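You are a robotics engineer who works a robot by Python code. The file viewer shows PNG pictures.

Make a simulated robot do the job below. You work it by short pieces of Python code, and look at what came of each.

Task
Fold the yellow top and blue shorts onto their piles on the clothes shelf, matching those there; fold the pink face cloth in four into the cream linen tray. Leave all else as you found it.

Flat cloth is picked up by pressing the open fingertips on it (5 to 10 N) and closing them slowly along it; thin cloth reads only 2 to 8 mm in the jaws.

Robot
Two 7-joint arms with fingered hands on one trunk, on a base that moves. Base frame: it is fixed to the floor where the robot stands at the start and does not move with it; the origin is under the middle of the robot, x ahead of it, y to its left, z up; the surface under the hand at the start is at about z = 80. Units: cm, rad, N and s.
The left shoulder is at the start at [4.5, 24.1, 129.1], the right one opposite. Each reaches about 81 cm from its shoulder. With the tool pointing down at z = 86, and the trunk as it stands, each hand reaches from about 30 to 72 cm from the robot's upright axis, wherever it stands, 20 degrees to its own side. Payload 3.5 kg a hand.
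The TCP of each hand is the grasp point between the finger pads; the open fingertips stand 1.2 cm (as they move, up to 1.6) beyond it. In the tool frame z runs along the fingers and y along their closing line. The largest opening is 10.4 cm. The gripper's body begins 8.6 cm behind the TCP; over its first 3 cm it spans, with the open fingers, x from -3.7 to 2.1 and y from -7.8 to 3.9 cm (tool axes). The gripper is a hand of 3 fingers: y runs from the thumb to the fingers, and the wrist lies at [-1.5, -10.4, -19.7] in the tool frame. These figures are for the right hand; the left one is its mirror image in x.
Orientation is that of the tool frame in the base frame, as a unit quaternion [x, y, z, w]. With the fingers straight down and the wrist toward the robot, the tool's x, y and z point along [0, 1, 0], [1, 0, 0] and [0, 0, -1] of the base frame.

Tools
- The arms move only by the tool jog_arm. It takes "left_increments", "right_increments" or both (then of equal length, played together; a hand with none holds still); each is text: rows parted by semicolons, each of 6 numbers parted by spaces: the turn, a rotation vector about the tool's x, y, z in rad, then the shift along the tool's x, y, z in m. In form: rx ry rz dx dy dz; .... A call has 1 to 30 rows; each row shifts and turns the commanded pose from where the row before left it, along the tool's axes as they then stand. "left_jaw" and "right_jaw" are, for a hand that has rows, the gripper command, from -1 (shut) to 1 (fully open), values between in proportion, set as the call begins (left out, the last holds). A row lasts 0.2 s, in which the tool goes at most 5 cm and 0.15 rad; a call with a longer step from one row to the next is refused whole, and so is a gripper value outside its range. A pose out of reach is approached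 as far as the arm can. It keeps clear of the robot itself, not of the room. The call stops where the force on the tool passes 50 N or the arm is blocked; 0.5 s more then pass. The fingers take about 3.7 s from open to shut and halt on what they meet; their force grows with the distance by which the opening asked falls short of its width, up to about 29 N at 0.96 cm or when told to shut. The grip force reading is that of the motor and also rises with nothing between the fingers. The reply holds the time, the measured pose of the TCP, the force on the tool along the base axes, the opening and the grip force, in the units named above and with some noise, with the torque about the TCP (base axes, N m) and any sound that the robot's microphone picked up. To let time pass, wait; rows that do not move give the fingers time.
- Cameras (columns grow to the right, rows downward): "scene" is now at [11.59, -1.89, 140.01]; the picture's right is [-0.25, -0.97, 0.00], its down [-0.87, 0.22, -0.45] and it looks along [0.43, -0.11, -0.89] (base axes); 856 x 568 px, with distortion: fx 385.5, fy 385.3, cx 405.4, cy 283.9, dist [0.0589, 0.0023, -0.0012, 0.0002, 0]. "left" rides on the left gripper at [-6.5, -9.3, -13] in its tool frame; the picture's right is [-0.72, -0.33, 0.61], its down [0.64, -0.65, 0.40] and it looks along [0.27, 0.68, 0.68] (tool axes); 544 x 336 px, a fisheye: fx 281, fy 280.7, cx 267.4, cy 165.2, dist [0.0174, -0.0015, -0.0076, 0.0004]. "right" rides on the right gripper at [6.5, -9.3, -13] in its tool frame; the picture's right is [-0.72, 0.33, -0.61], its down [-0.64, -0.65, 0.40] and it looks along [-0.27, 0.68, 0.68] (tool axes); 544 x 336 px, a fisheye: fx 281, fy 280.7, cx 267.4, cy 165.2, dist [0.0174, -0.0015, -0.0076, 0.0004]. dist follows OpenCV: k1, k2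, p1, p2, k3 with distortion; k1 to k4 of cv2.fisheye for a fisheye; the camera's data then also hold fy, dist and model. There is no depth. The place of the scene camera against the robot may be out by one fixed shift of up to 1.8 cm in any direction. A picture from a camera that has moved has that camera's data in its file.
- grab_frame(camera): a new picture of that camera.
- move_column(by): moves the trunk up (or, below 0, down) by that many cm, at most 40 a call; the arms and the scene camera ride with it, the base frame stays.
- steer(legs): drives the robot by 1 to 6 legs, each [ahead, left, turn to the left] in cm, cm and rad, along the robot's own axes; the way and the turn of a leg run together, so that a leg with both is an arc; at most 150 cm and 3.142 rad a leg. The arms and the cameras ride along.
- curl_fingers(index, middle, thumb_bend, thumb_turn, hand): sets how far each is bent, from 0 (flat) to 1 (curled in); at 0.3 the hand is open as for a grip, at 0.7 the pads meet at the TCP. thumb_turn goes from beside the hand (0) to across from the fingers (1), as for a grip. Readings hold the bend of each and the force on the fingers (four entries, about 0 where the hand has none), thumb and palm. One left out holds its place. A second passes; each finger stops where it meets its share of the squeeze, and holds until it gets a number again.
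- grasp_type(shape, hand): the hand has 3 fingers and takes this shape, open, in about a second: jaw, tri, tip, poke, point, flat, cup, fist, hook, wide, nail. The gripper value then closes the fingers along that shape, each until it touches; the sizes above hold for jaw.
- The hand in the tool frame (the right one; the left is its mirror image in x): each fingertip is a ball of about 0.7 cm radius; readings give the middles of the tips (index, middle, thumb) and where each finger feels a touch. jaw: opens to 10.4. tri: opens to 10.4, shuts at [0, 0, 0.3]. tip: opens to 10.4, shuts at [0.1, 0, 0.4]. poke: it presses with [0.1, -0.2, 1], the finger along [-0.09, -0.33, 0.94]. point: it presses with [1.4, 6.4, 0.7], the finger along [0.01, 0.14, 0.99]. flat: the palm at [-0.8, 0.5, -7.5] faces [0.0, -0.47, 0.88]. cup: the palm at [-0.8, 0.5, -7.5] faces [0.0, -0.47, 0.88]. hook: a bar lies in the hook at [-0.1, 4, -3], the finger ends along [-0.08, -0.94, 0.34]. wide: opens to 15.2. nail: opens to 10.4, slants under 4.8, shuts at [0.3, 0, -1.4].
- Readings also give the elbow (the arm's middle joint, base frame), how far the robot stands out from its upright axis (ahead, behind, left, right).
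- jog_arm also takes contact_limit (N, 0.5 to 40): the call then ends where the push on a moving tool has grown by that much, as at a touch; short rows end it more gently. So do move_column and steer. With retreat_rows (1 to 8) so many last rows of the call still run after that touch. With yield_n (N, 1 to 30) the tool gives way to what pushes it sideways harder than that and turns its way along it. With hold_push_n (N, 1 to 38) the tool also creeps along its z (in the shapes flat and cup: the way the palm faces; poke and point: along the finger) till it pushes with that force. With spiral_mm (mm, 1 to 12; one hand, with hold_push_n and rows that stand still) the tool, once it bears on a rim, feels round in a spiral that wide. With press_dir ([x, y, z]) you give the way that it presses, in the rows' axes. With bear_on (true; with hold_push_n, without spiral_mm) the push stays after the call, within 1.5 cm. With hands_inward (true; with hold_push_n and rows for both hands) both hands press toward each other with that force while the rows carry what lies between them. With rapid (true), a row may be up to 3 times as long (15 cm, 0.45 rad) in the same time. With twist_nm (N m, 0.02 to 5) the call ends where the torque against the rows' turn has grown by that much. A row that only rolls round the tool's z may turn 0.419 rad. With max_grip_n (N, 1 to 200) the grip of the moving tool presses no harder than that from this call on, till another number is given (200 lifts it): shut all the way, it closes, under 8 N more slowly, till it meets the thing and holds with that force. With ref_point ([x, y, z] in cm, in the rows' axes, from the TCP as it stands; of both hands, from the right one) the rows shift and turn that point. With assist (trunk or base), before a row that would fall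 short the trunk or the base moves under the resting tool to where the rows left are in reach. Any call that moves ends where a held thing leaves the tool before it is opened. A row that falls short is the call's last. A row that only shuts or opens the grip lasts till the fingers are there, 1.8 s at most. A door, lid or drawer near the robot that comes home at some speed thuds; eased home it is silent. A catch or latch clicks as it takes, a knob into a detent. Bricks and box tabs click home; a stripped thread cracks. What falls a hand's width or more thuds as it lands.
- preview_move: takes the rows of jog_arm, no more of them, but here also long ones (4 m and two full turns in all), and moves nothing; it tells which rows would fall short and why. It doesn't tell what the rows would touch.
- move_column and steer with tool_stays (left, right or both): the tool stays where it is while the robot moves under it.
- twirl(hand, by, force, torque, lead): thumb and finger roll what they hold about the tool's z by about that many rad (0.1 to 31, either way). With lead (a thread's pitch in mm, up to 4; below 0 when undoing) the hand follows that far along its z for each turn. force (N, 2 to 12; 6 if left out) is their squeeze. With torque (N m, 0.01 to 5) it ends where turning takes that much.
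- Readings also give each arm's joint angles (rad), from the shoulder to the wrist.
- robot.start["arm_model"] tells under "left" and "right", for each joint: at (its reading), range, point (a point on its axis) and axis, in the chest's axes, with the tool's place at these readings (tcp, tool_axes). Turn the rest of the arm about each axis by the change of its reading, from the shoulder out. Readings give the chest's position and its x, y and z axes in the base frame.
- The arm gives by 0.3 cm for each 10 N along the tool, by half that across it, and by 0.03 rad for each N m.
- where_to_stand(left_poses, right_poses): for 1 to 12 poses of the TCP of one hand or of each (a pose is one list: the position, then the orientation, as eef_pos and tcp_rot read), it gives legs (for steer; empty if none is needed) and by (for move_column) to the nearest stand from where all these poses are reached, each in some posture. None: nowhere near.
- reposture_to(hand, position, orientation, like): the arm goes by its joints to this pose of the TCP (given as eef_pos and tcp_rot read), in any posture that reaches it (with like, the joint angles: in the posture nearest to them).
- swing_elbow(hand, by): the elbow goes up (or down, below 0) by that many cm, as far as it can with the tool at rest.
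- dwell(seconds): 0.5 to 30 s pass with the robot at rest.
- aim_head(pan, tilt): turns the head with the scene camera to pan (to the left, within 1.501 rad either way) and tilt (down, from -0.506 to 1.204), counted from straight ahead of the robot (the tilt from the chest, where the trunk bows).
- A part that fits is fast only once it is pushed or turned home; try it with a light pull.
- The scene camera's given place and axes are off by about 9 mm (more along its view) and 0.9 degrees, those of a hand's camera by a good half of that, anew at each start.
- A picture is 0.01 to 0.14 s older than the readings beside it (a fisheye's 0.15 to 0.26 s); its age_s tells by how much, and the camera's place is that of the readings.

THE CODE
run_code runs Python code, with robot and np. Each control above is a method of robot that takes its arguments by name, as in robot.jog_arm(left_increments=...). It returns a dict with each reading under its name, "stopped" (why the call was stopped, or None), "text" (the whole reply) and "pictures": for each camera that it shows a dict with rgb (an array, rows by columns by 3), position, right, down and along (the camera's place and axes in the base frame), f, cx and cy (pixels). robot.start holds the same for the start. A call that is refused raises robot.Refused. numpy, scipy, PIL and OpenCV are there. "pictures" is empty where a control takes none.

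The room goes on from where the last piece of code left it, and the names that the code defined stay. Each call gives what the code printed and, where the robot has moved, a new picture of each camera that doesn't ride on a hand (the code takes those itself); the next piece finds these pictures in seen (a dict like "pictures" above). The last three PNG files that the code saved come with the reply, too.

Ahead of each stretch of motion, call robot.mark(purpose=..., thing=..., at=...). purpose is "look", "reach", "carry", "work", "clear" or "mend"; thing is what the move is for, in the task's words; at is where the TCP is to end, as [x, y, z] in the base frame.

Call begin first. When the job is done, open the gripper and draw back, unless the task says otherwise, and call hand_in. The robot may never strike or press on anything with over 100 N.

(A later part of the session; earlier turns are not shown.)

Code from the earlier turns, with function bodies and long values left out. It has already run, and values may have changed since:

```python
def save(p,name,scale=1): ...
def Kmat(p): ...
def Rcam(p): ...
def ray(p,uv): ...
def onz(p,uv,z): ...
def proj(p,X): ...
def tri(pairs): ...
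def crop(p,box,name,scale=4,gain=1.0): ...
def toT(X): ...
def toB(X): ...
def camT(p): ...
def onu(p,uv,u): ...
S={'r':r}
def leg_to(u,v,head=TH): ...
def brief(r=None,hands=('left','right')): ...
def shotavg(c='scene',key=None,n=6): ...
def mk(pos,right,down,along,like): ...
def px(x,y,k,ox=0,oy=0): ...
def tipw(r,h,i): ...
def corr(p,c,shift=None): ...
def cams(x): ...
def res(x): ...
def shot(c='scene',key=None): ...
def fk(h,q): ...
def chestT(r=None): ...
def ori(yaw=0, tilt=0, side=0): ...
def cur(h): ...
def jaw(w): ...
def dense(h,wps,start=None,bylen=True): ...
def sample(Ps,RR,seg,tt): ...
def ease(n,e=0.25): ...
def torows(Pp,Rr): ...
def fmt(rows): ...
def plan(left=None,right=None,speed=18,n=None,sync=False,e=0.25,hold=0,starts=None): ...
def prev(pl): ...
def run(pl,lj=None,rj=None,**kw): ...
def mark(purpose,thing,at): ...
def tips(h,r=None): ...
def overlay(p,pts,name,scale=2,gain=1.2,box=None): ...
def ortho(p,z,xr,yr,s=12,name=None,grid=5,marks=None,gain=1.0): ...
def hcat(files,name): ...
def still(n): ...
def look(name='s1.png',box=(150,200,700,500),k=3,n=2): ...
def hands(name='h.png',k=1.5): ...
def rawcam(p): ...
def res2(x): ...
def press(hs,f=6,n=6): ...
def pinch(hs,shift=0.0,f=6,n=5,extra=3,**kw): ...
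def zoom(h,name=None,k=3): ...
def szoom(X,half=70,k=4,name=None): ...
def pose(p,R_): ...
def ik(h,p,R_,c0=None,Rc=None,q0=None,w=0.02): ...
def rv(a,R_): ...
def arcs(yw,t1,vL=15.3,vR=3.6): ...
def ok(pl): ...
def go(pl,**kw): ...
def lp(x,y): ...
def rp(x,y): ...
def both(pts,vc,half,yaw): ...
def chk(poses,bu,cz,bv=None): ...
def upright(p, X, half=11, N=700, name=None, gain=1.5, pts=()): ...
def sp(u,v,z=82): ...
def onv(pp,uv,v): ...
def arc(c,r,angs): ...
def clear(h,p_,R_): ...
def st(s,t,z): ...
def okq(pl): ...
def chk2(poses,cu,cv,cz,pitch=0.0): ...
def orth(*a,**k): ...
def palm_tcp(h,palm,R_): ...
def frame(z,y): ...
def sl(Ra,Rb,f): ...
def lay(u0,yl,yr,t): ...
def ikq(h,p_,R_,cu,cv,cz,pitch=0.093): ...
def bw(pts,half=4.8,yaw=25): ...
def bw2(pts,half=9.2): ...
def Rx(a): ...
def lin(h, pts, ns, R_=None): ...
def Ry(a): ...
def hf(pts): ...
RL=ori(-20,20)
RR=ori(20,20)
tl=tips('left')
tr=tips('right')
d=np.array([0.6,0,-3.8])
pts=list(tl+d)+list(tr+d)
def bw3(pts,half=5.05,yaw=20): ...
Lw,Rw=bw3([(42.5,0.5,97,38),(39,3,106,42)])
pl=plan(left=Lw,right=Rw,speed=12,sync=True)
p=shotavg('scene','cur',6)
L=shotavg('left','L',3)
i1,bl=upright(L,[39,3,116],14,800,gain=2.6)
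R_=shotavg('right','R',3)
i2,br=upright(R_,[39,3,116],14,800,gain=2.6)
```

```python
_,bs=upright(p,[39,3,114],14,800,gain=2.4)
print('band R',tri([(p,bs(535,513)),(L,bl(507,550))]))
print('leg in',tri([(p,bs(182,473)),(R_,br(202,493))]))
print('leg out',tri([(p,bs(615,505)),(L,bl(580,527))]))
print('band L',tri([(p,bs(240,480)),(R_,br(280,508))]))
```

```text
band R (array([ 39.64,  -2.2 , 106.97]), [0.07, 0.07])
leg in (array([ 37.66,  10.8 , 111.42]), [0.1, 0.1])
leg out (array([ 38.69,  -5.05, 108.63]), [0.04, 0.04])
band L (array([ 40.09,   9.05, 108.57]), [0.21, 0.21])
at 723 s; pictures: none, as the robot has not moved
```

```python
S['r']=robot.steer(legs=[leg_to(-1.0,31.0)]); brief()
Lw,Rw=bw3([(47.5,32,131,44),(52,35,137,45),(62,37.8,137.5,45),(73,38.75,136,45)])
pl=plan(left=Lw,right=Rw,speed=13,sync=True); print(okq(pl))
go(pl); brief()
p=shotavg('scene','cur',6)
hcat([orth(p,116.6,(48,80),(20,56),s=22,gain=2.2),overlay(p,[],None,2.6,1.8,(200,60,520,330))],'o.png')
hands('h.png')
```

```text
t 725.0 stopped: None
left pos [ 46.88  34.52 122.52] y [ 0.69 -0.26  0.67] z [ 0.63 -0.23 -0.74] F [-1.79  0.11  0.4 ] w 0.0 gf 20.6 elbow [ 10.5   57.09 113.  ]
right pos [ 46.85  24.5  122.49] y [0.7  0.25 0.67] z [ 0.63  0.23 -0.74] F [-0.87 -0.26  0.8 ] w 0.0 gf 19.6 elbow [  9.25   3.8  112.8 ]
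base [-0.9  31.32] -0.004 chest [ -0.31  31.02 142.  ] travel [-51.4, 24.0] head [0.0, 0.867]
True
t 730.5 stopped: None
left pos [ 72.93  43.77 136.05] y [ 0.66 -0.24  0.71] z [ 0.66 -0.24 -0.71] F [-1.64  0.28  0.5 ] w 0.0 gf 20.1 elbow [ 29.34  60.28 130.6 ]
right pos [ 72.99  33.72 135.98] y [0.67 0.24 0.71] z [ 0.66  0.24 -0.71] F [ 0.22 -1.54  0.  ] w 0.0 gf 19.3 elbow [ 30.97   9.95 135.4 ]
base [-0.89 31.37] -0.004 chest [ -0.32  30.99 141.99] travel [-51.4, 24.0] head [0.0, 0.867]
at 731 s; pictures: scene, o.png, h.png
```

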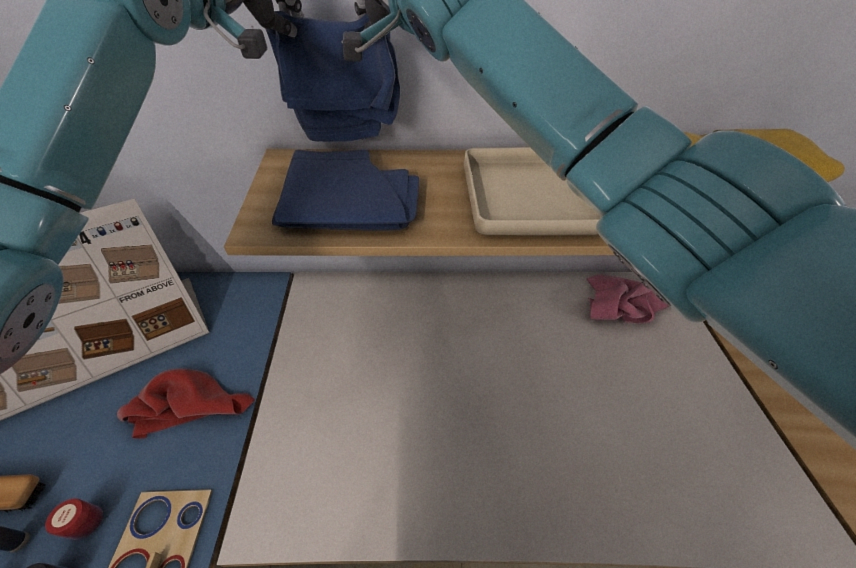

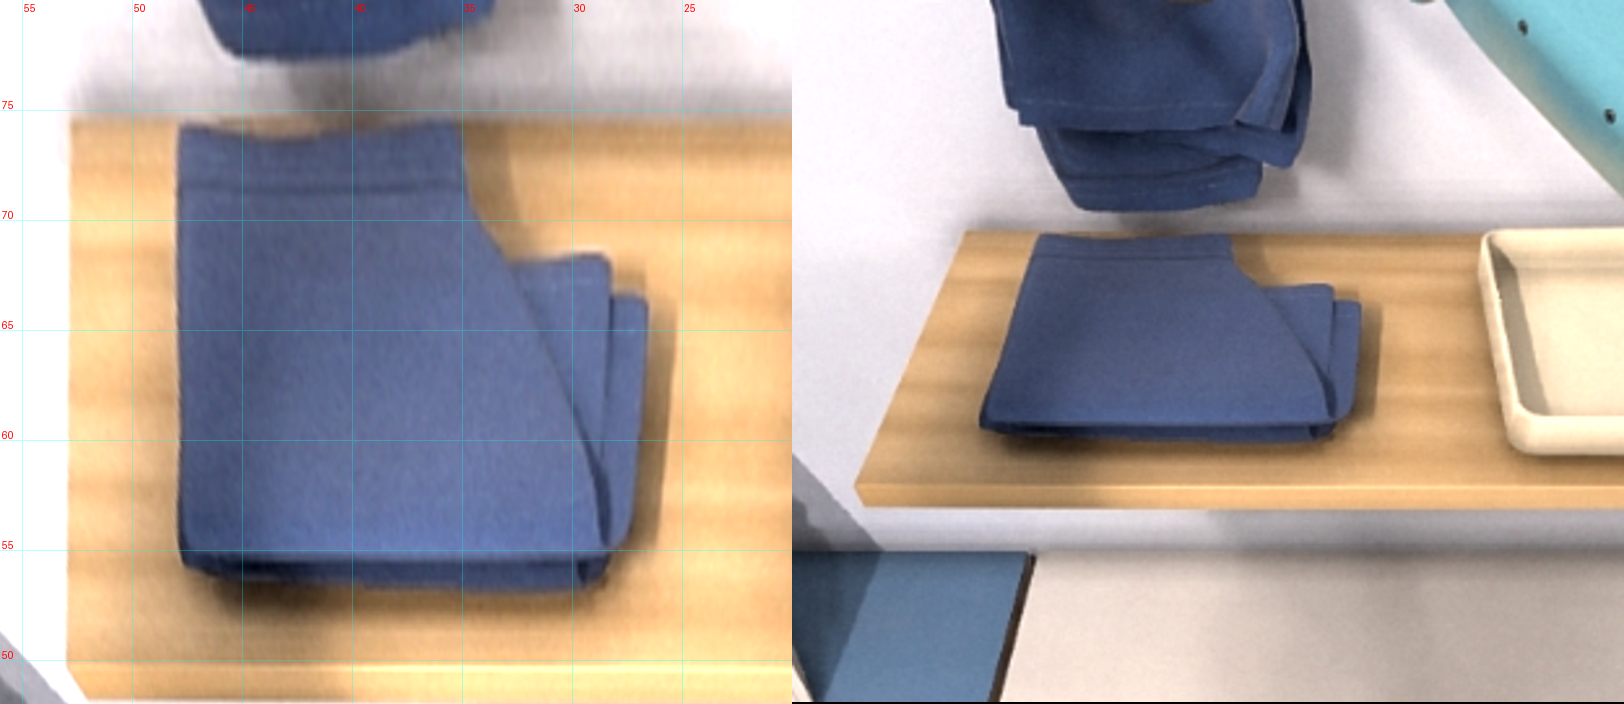

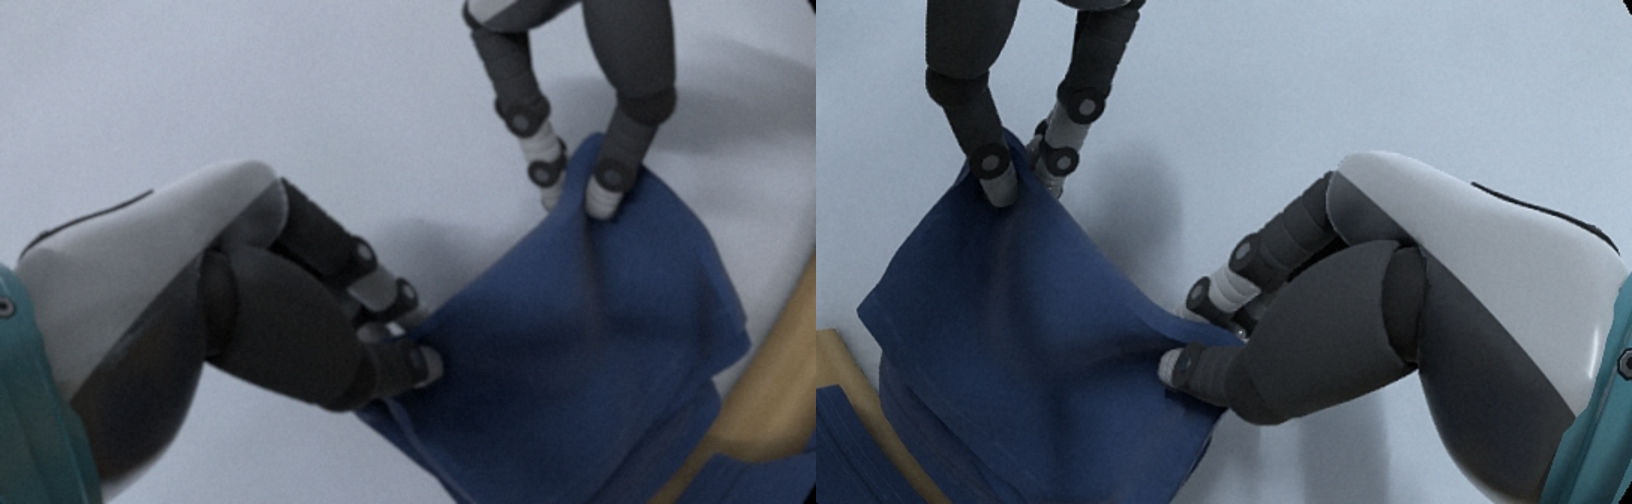

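```python
vc=38.8
Lw,Rw=bw3([(74.9,vc,135.2,45),(73.8,vc,132.8,44),(71.3,vc,129,42),(67,vc,124.2,39),(62.2,vc,120.7,36),(58.7,vc,119.0,34)])
pl=plan(left=Lw,right=Rw,speed=8,sync=True); print(okq(pl))
go(pl); brief()
p=shotavg('scene','cur',6)
hcat([orth(p,118,(48,80),(20,56),s=22,gain=2.2),overlay(p,[],None,2.6,1.8,(200,60,520,330))],'o.png')
L=shotavg('left','L',3); i1,bl=upright(L,[58,39,118],13,800,gain=2.6)
R_=shotavg('right','R',3); i2,br=upright(R_,[58,39,118],13,800,gain=2.6)
hcat([i1,i2],'h.png')
```

```text
True
t 735.5 stopped: None
left pos [ 58.74  43.82 119.19] y [ 0.78 -0.28  0.57] z [ 0.53 -0.2  -0.82] F [0.68 0.18 3.5 ] w 0.0 gf 20.0 elbow [ 18.05  63.87 118.  ]
right pos [ 58.74  33.67 119.16] y [0.78 0.28 0.56] z [ 0.53  0.19 -0.83] F [ 2.04 -0.98  3.8 ] w 0.0 gf 20.0 elbow [ 25.96   2.29 124.6 ]
base [-0.89 31.37] -0.004 chest [ -0.32  30.99 142.  ] travel [-51.4, 24.0] head [0.0, 0.867]
at 736 s; pictures: scene, o.png, h.png
```

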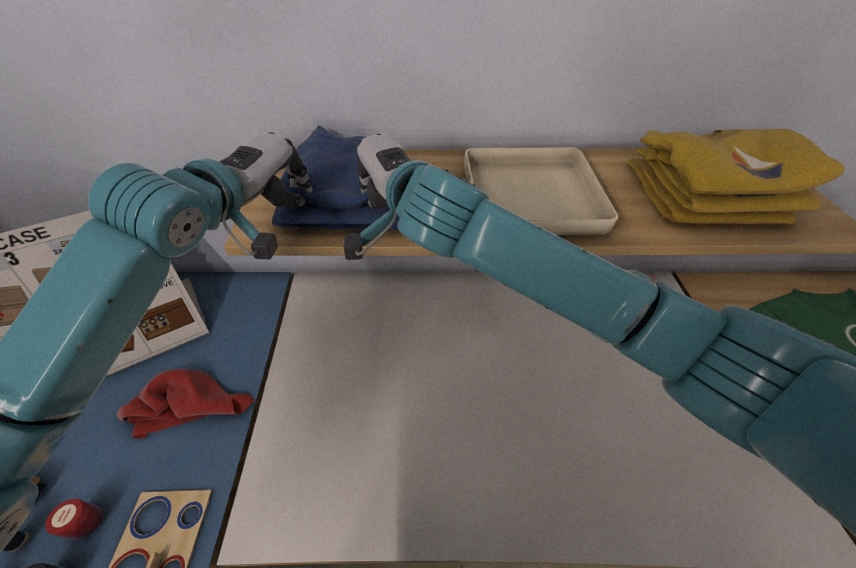

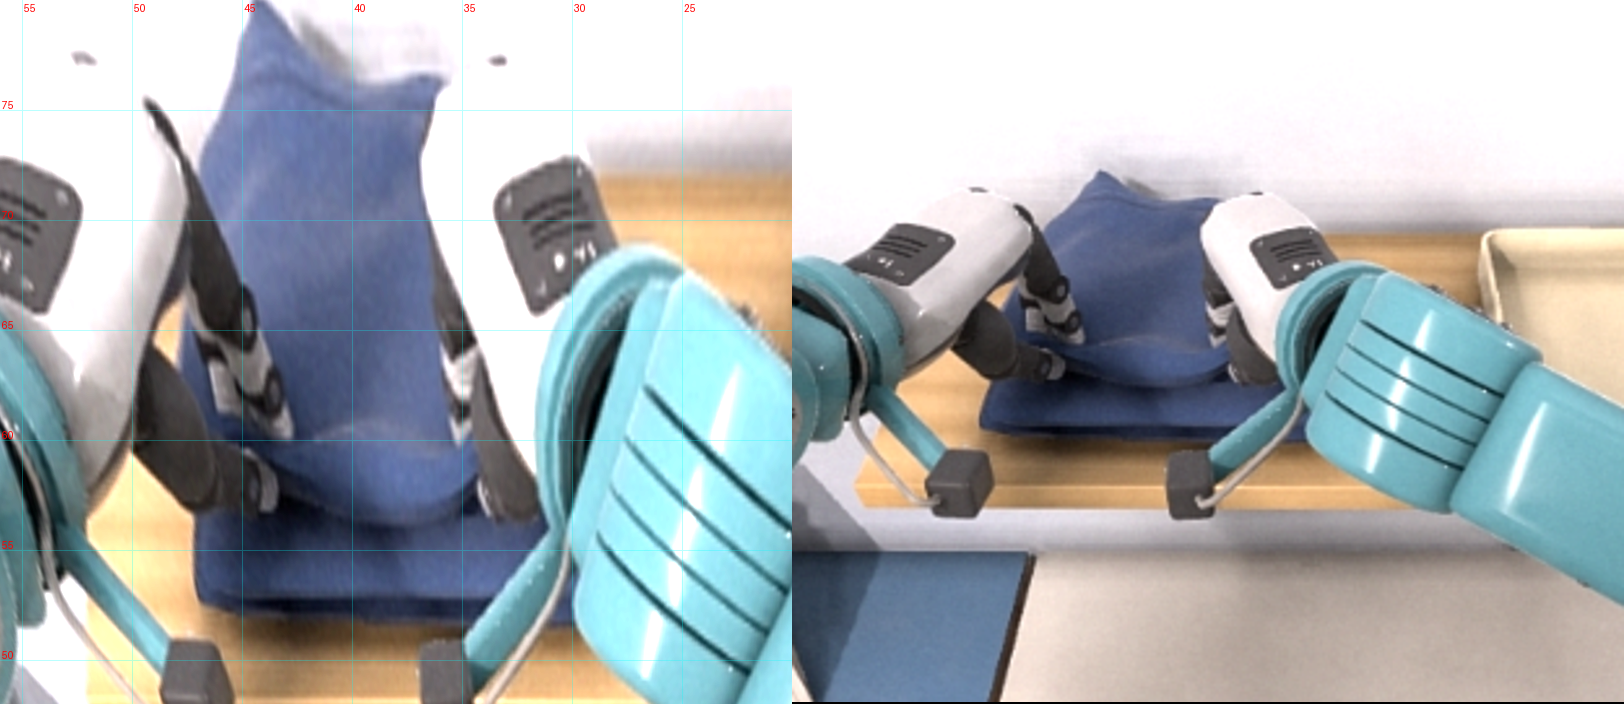

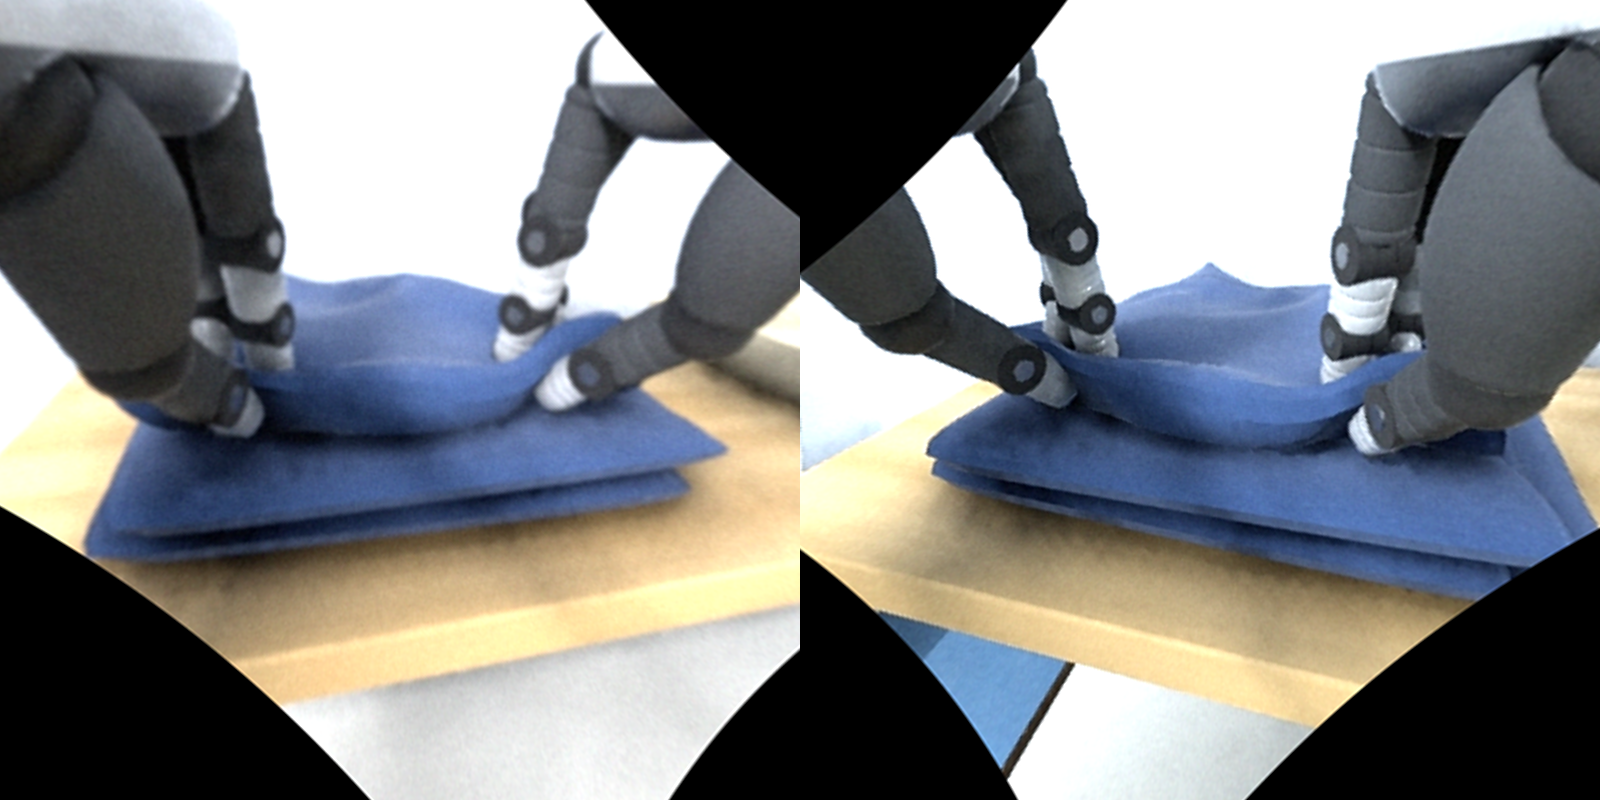

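```python
Lw,Rw=bw3([(58.3,38.9,119.4,34),(57.0,39.0,119.4,34)])
go(plan(left=Lw,right=Rw,n=5,sync=True)); brief()
mark('clear','blue shorts',[50,39,126])
Lw,Rw=bw3([(56.6,39,120.3,34),(55.0,39,120.9,34),(52.5,39,122.5,34),(50,39,127,36)])
Lw=[(np.array(q)+[0,d,0],R) for (q,R),d in zip(Lw,[0,0.5,2,6])]; Rw=[(np.array(q)-[0,d,0],R) for (q,R),d in zip(Rw,[0,0.5,2,6])]
pl=plan(left=Lw[:1],right=Rw[:1],n=6,e=0.05,sync=True); go(pl,lj=jaw(4.0),rj=jaw(4.0))
pl=plan(left=Lw[1:],right=Rw[1:],speed=9,sync=True); go(pl); brief()
p=shotavg('scene','cur',6)
hcat([orth(p,119,(48,80),(20,56),s=22,gain=2.2),overlay(p,[],None,2.6,1.8,(200,60,520,330))],'o.png')
L=shotavg('left','L',3); i1,bl=upright(L,[62,39,118],14,800,gain=2.4)
R_=shotavg('right','R',3); i2,br=upright(R_,[62,39,118],14,800,gain=2.4)
hcat([i1,i2],'h.png')
```

```text
t 736.8 stopped: None
left pos [ 56.99  44.01 119.29] y [ 0.78 -0.29  0.55] z [ 0.52 -0.19 -0.83] F [ 0.12 -0.28  2.9 ] w 0.0 gf 19.7 elbow [ 17.2  64.6 117.7]
right pos [ 56.98  33.89 119.28] y [0.78 0.29 0.55] z [ 0.52  0.19 -0.83] F [ 1.2  -0.79  1.9 ] w 0.0 gf 20.1 elbow [ 25.54   2.   124.1 ]
base [-0.89 31.37] -0.004 chest [ -0.33  30.99 142.  ] travel [-51.4, 24.0] head [0.0, 0.867]
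t 740.6 stopped: None
left pos [ 49.99  50.06 127.08] y [ 0.76 -0.28  0.59] z [ 0.55 -0.2  -0.81] F [-1.8  -0.87  0.9 ] w 4.13 gf 0.2 elbow [ 14.02  70.85 119.2 ]
right pos [ 49.97  27.87 126.98] y [0.76 0.28 0.59] z [ 0.55  0.2  -0.81] F [-1.03 -0.65 -0.1 ] w 4.13 gf 0.1 elbow [ 23.86  -4.57 125.  ]
base [-0.89 31.37] -0.004 chest [ -0.35  30.99 142.  ] travel [-51.4, 24.0] head [0.0, 0.867]
at 741 s; pictures: scene, o.png, h.png
```

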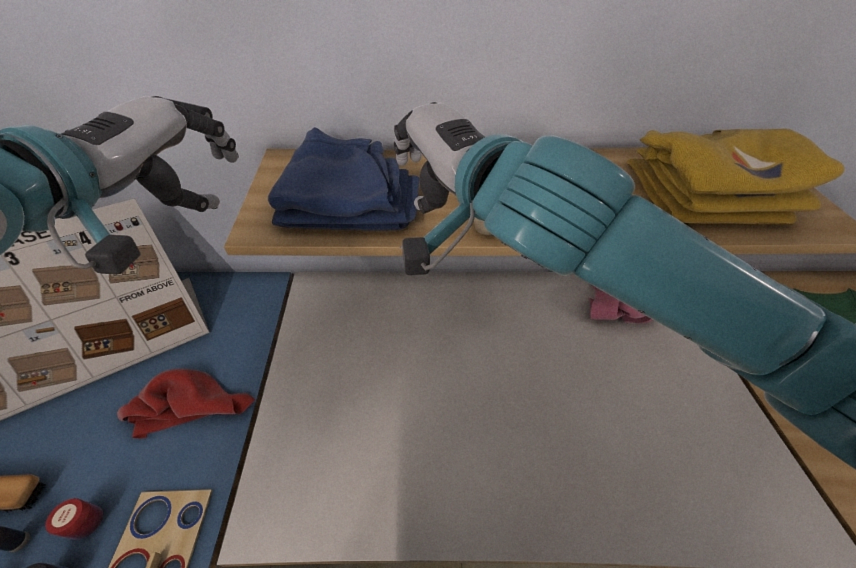

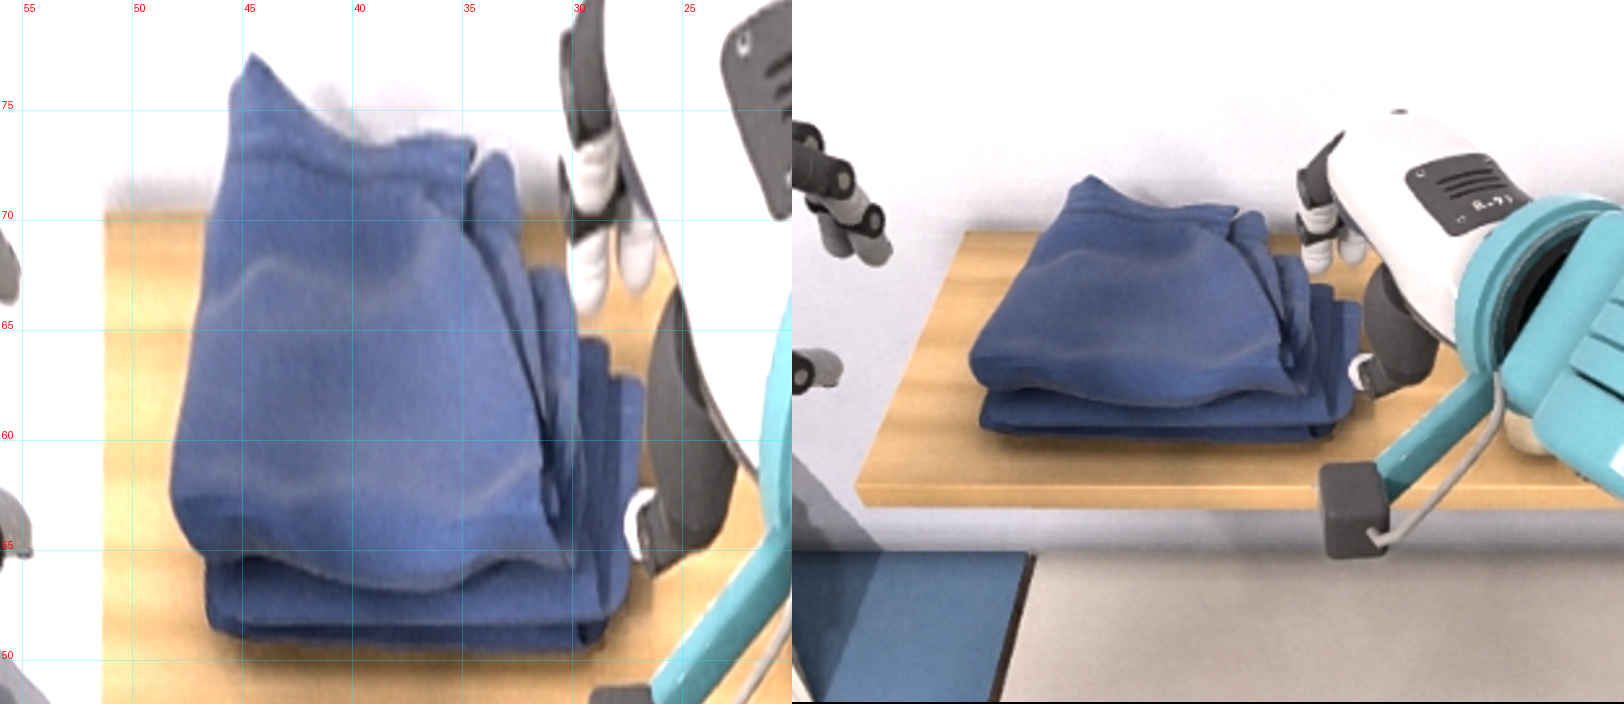

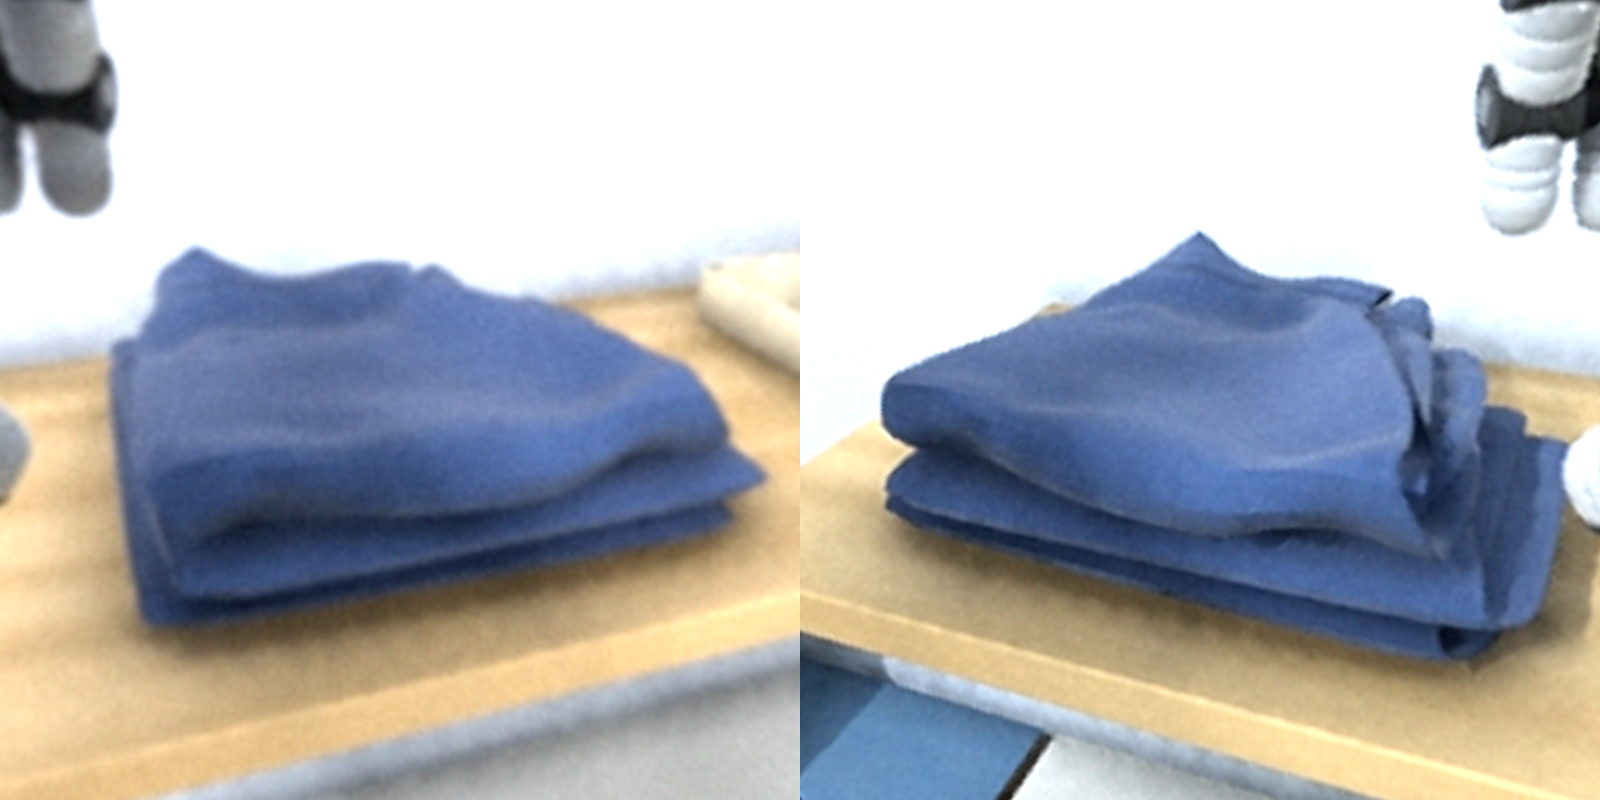

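```python
sz=lambda x,y:(200+(x-792)/2.6-.5,60+y/2.6-.5)
print('peak',tri([(p,sz(1091,176)),(L,bl(197,248)),(R_,br(400,233))]))
print('A corner',tri([(p,sz(1235,207)),(L,bl(412,265)),(R_,br(590,290))]))
print('B corner',tri([(p,sz(1252,211)),(L,bl(432,267)),(R_,br(610,298))]))
print('front left',tri([(p,sz(972,350)),(R_,br(85,385))]))
print('pile front R',tri([(p,sz(1330,422)),(L,bl(767,483)),(R_,br(685,622))]))
src=[ (k,v) for k,v in __import__('linecache').cache.items() if k.startswith('code')]
for k,v in src:
    t=''.join(v[2]) if len(v)>2 else ''
    if 'palm_tcp' in t and 'hold_push' in t: print('-----',k); print(t[:1500])
```

```text
peak (array([ 75.34,  43.91, 120.16]), [0.1, 0.09, 0.1])
A corner (array([ 73.44,  34.47, 119.03]), [0.15, 0.05, 0.13])
B corner (array([ 73.36,  33.48, 118.82]), [0.05, 0.07, 0.1])
front left (array([ 56.83,  47.9 , 119.61]), [0.21, 0.21])
pile front R (array([ 55.14,  28.61, 116.37]), [0.01, 0.06, 0.05])
----- code235
at 741 s; pictures: none, as the robot has not moved
```

```python
mark('work','blue shorts',[64,39,118.5])
S['r']=robot.grasp_type(shape='flat',hand='left'); S['r']=robot.grasp_type(shape='flat',hand='right')
RLp=ori(-10,30); RRp=ori(14,30)
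print(tips('left').round(1),tips('right').round(1))
for sep in ((45.0,33.8),(45.5,33.3),(46,32.8)):
    a=palm_tcp('left',[60.5,sep[0],122.3],RLp); b=palm_tcp('right',[60,sep[1],122.3],RRp)
    pl=plan(left=[(a+[-3,1,3.5],RLp),(a,RLp)],right=[(b+[-3,-1,3.5],RRp),(b,RRp)],speed=12,sync=True); r_=okq(pl)
    r2=okq(plan(left=[(a+[-3,1,3.5],RLp),(a-[0,0,4.5],RLp)],right=[(b+[-3,-1,3.5],RRp),(b-[0,0,4.5],RRp)],speed=12,sync=True))
    print(sep,a.round(1),b.round(1),r_,r2)
    if r_ is True and r2 is True: break
```

```text
[[ 55.6  46.8 134.7]
 [ 57.5  48.6 134.8]
 [ 50.3  45.7 134.2]] [[ 55.4  31.2 134.3]
 [ 57.2  29.4 133.8]
 [ 49.9  32.8 133.9]]
(45.0, 33.8) [ 63.6  43.6 115.6] [ 63.   35.4 115.6] True True
at 742 s; pictures: scene
```

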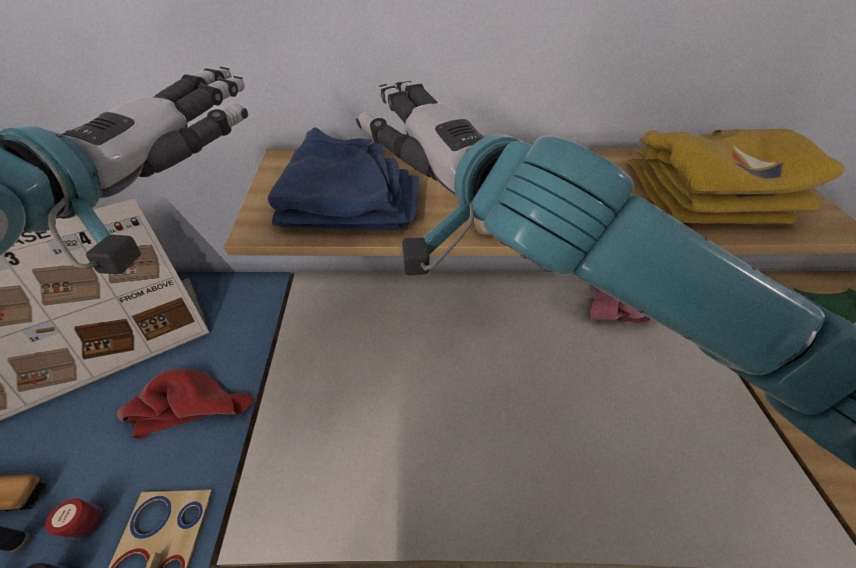

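```python
a=palm_tcp('left',[60.3,44.3,121.8],RLp); b=palm_tcp('right',[59.5,34.0,121.5],RRp)
bw_=cur('right')[0]+[0,-3,0]
pl=plan(left=[(a+[-3,1,4],RLp),(a,RLp)],right=[(bw_+[0,1,0],cur('right')[1]),(bw_,cur('right')[1])],speed=12,sync=True); go(pl)
press(['left'],10,14); brief(hands=('left',)); print(tips('left').round(1))
pl=plan(left=[(cur('left')[0]+[0,0,5],RLp),(a+[-6,7,7],RLp),(a+[-14,10,9],RLp)],right=[(bw_+[2,1,-1],cur('right')[1]),(b+[-3,-4,5],RRp),(b,RRp)],speed=14,sync=True); go(pl)
press(['right'],10,14); brief(hands=('right',)); print(tips('right').round(1))
mark('clear','blue shorts',[46,22,124])
pl=plan(right=[(cur('right')[0]+[0,0,6],RRp),([52,28,122.5],RRp),([45,20,123],RRp)],speed=14); go(pl); brief()
p=shotavg('scene','cur',6)
hcat([orth(p,118.5,(48,80),(20,56),s=22,gain=2.2),overlay(p,[],None,2.6,1.8,(200,60,520,330))],'o.png')
L=shotavg('left','L',3); i1,bl=upright(L,[62,39,118],14,800,gain=2.4)
R_=shotavg('right','R',3); i2,br=upright(R_,[62,39,118],14,800,gain=2.4)
hcat([i1,i2],'h.png')
```

```text
t 748.2 stopped: None
left pos [ 63.46  42.9  112.08] y [ 0.85 -0.15  0.5 ] z [ 0.49 -0.09 -0.87] F [-2.54  0.88  7.  ] w 0.0 gf 0.1 elbow [ 20.44  59.78 118.7 ]
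base [-0.89 31.37] -0.004 chest [ -0.41  31.   142.06] travel [-51.4, 24.0] head [0.0, 0.867]
[[ 70.2  40.5 119. ]
 [ 71.8  42.6 119. ]
 [ 65.3  38.5 119. ]]
t 755.2 stopped: None
right pos [ 62.59  35.75 112.07] y [0.84 0.21 0.5 ] z [ 0.48  0.13 -0.87] F [-2.13 -1.12  8.8 ] w 0.0 gf 0.1 elbow [ 25.92   8.79 123.9 ]
base [-0.89 31.37] -0.004 chest [ -0.44  30.98 141.94] travel [-51.4, 24.0] head [0.0, 0.867]
[[ 69.2  38.5 119. ]
 [ 70.9  36.7 119. ]
 [ 64.   40.3 119. ]]
t 758.5 stopped: None
left pos [ 49.55  53.06 123.66] y [ 0.85 -0.15  0.5 ] z [ 0.49 -0.08 -0.87] F [-2.23  0.14  0.8 ] w 0.0 gf 0.1 elbow [ 13.1   71.98 119.5 ]
right pos [ 44.96  20.04 122.56] y [0.84 0.21 0.5 ] z [ 0.49  0.12 -0.87] F [-0.97 -0.52  0.8 ] w 0.0 gf 0.1 elbow [ 18.48 -10.32 123.6 ]
base [-0.89 31.37] -0.004 chest [ -0.34  31.   141.95] travel [-51.3, 24.1] head [0.0, 0.867]
at 759 s; pictures: scene, o.png, h.png
```

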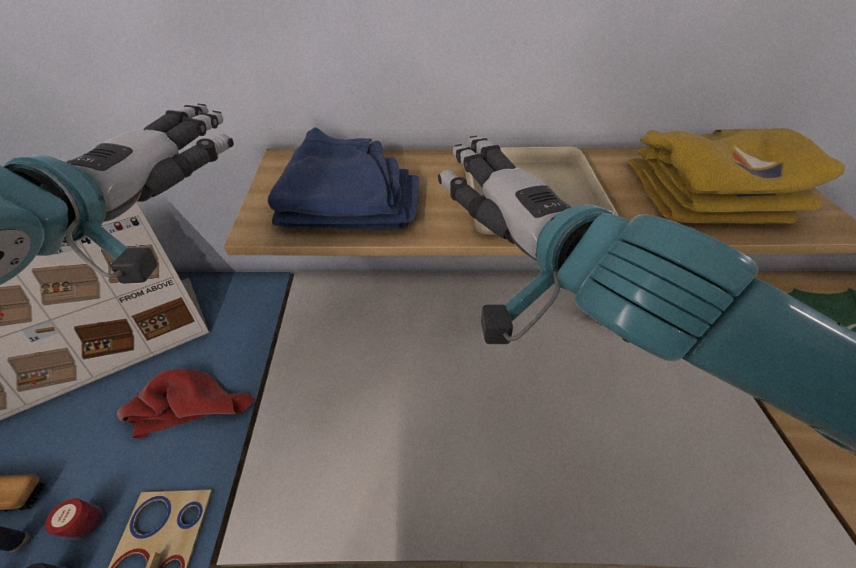

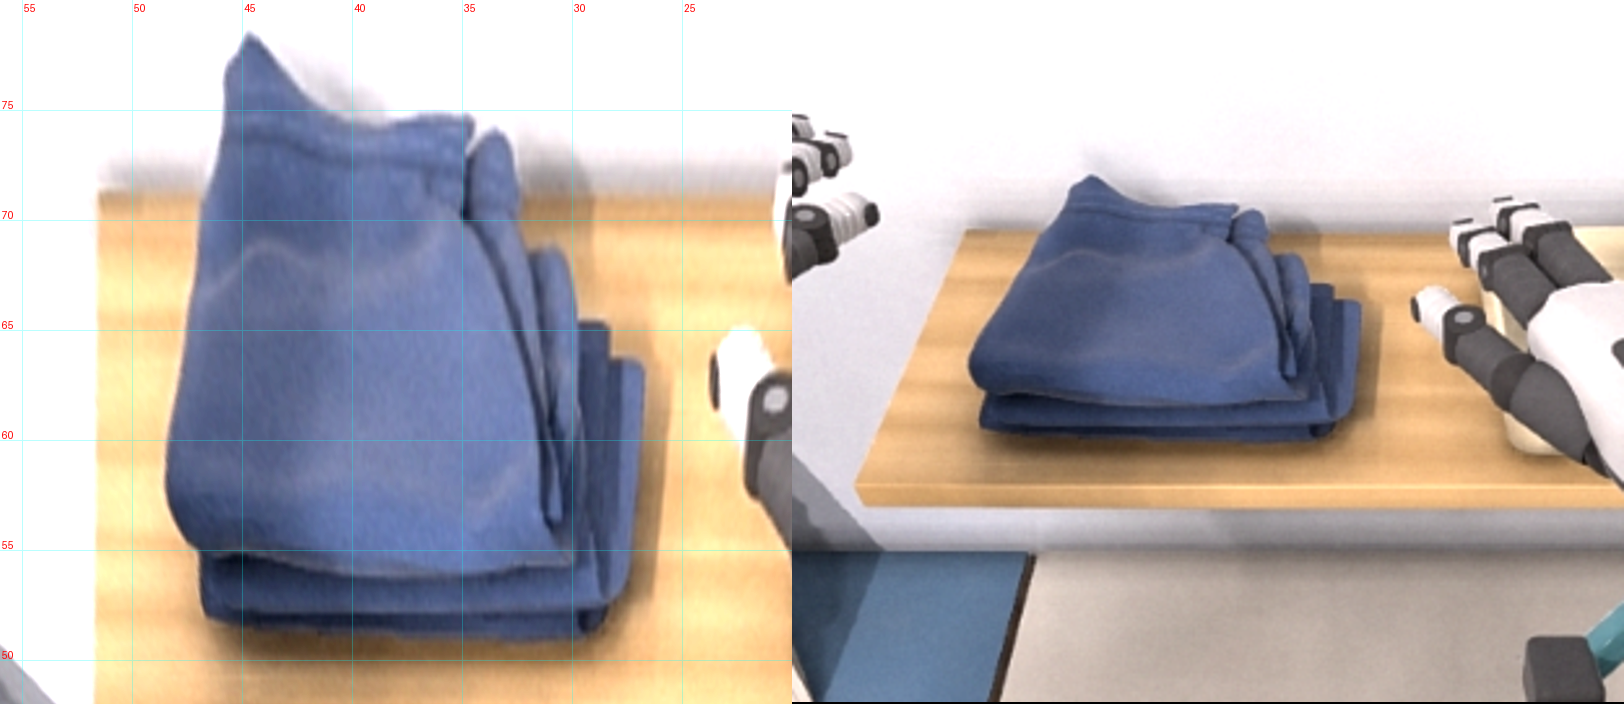

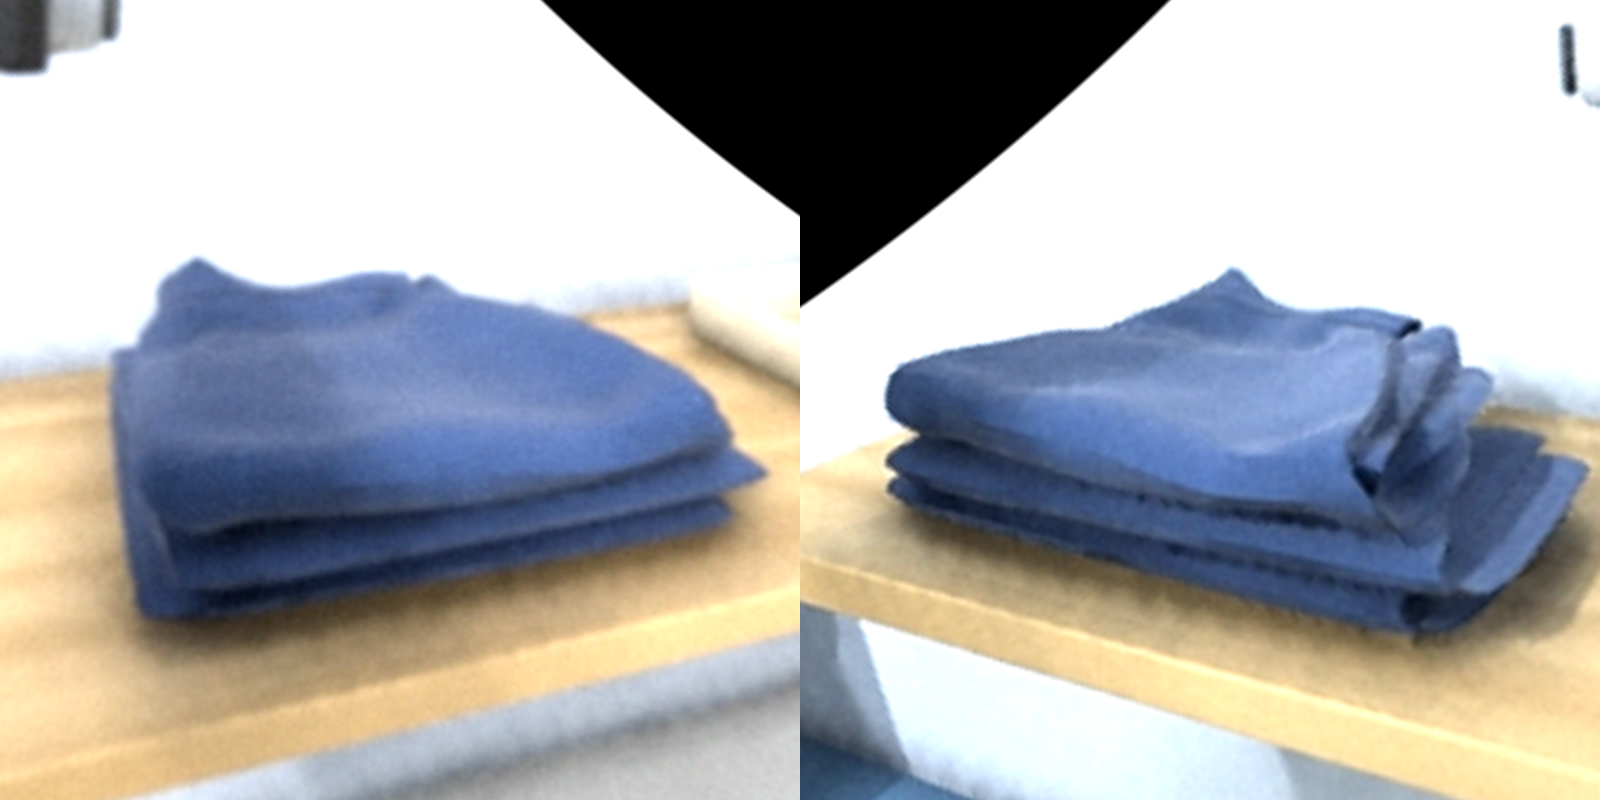

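```python
mark('reach','pink face cloth',[64,-28,81.5])
S['r']=robot.grasp_type(shape='jaw',hand='left'); S['r']=robot.grasp_type(shape='jaw',hand='right')
pl=plan(left=[([43,52,119],ori(-20,22)),([38,50,112],ori(-30,15))],right=[([42,14,118],ori(12,22)),([42,4,112],ori(10,15))],speed=16,sync=True); print(okq(pl))
go(pl,lj=jaw(3.2),rj=jaw(3.2)); brief()
S['r']=robot.steer(legs=[leg_to(-2,-6)]); brief()
S['r']=robot.move_column(by=-16.6); brief()
p=shotavg('scene','cur',8)
R_=shotavg('right','R',6); L=shotavg('left','L',6)
i0,bs=upright(p,[69,-23,81],13,800,gain=1.5)
i2,br=upright(R_,[69,-23,81],13,800,gain=1.7)
hcat([i0,i2],'h.png')
```

```text
True
t 762.5 stopped: None
left pos [ 37.96  50.02 111.99] y [ 0.84 -0.48  0.26] z [ 0.22 -0.13 -0.97] F [-1.37 -0.36  0.4 ] w 3.28 gf 0.1 elbow [  5.14  76.44 120.8 ]
right pos [ 41.97   3.96 111.98] y [0.95 0.16 0.26] z [ 0.26  0.04 -0.97] F [-0.95 -0.84  0.3 ] w 3.24 gf 0.0 elbow [  8.24 -20.51 130.9 ]
base [-0.89 31.37] -0.004 chest [ -0.35  30.99 142.02] travel [-51.3, 24.1] head [0.0, 0.867]
t 765.2 stopped: None
left pos [ 36.76  13.37 112.03] y [ 0.84 -0.48  0.26] z [ 0.22 -0.13 -0.97] F [-1.02  0.11  0.3 ] w 3.24 gf 0.1 elbow [  3.69  39.56 120.8 ]
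right pos [ 41.16 -32.66 111.99] y [0.95 0.17 0.26] z [ 0.26  0.04 -0.97] F [-0.81 -1.43  0.3 ] w 3.28 gf 0.1 elbow [  7.64 -57.35 130.9 ]
base [-2.31 -5.87] 0.005 chest [ -1.39  -6.   142.03] travel [-51.4, 24.0] head [0.0, 0.867]
t 767.8 stopped: None
left pos [36.77 13.38 95.45] y [ 0.84 -0.48  0.26] z [ 0.23 -0.13 -0.97] F [-1.4  -0.81  0.2 ] w 3.24 gf 0.1 elbow [  4.69  41.29 105.8 ]
right pos [ 41.17 -32.66  95.48] y [0.95 0.17 0.26] z [ 0.26  0.04 -0.96] F [-0.1 -0.8  0.2] w 3.28 gf 0.0 elbow [  6.66 -56.57 111.2 ]
base [-2.32 -5.9 ] 0.005 chest [  1.22  -5.94 125.44] travel [-34.8, 40.6] head [0.0, 0.867]
at 768 s; pictures: scene, h.png
```

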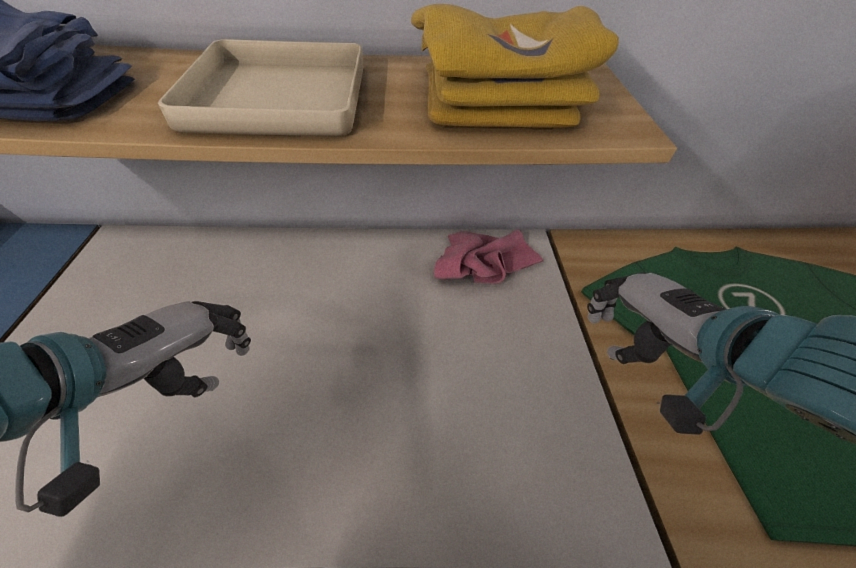

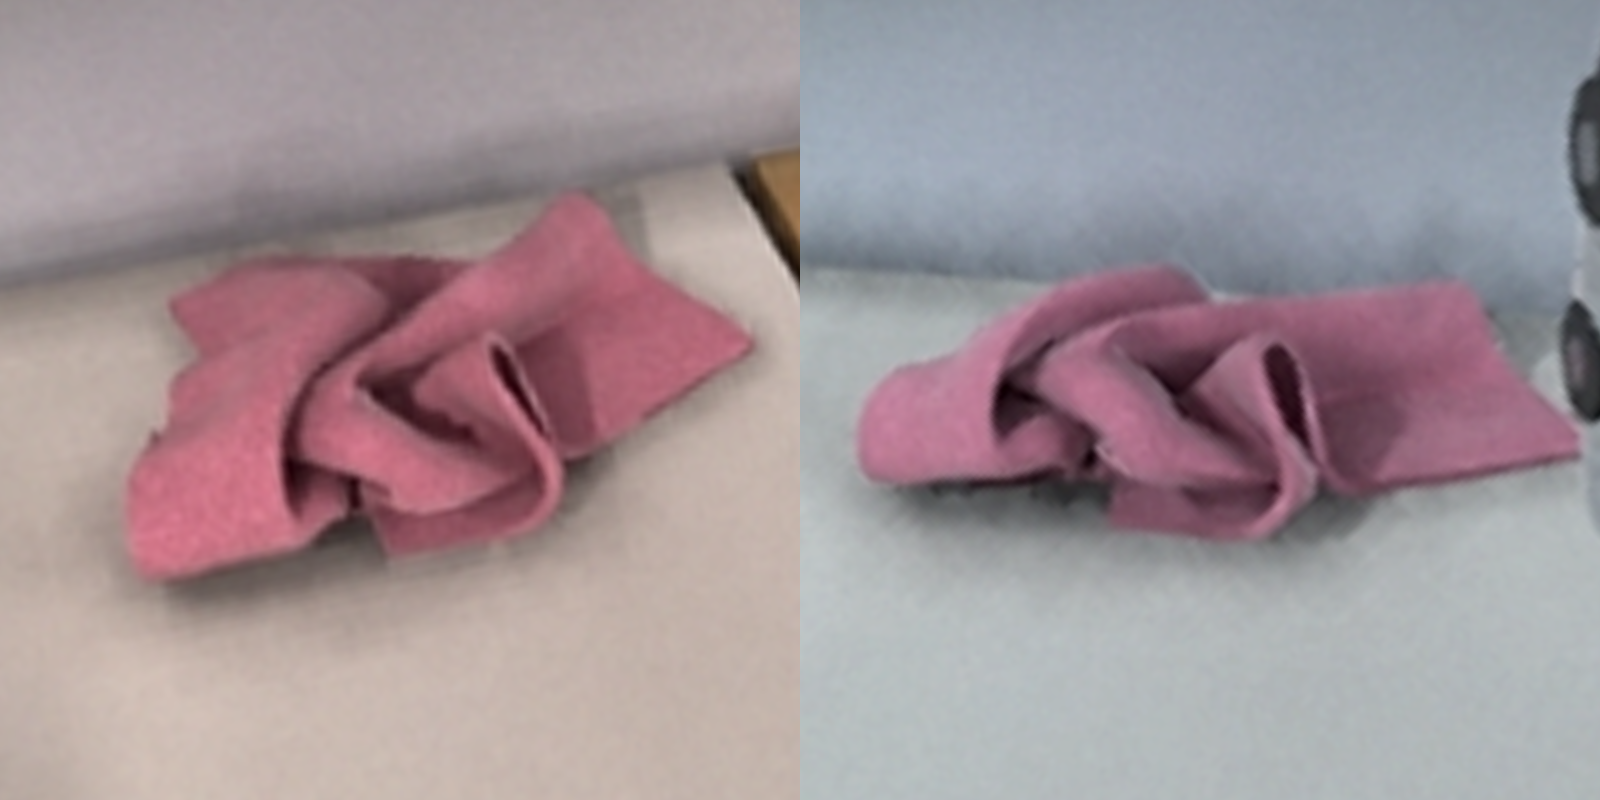

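```python
i0,_=upright(p,[63,38,118],14,800,gain=2.4)
i1,_=upright(L,[63,38,116],14,800,gain=2.4)
hcat([i0,i1],'o.png')
```

```text
at 768 s; pictures: o.png
```

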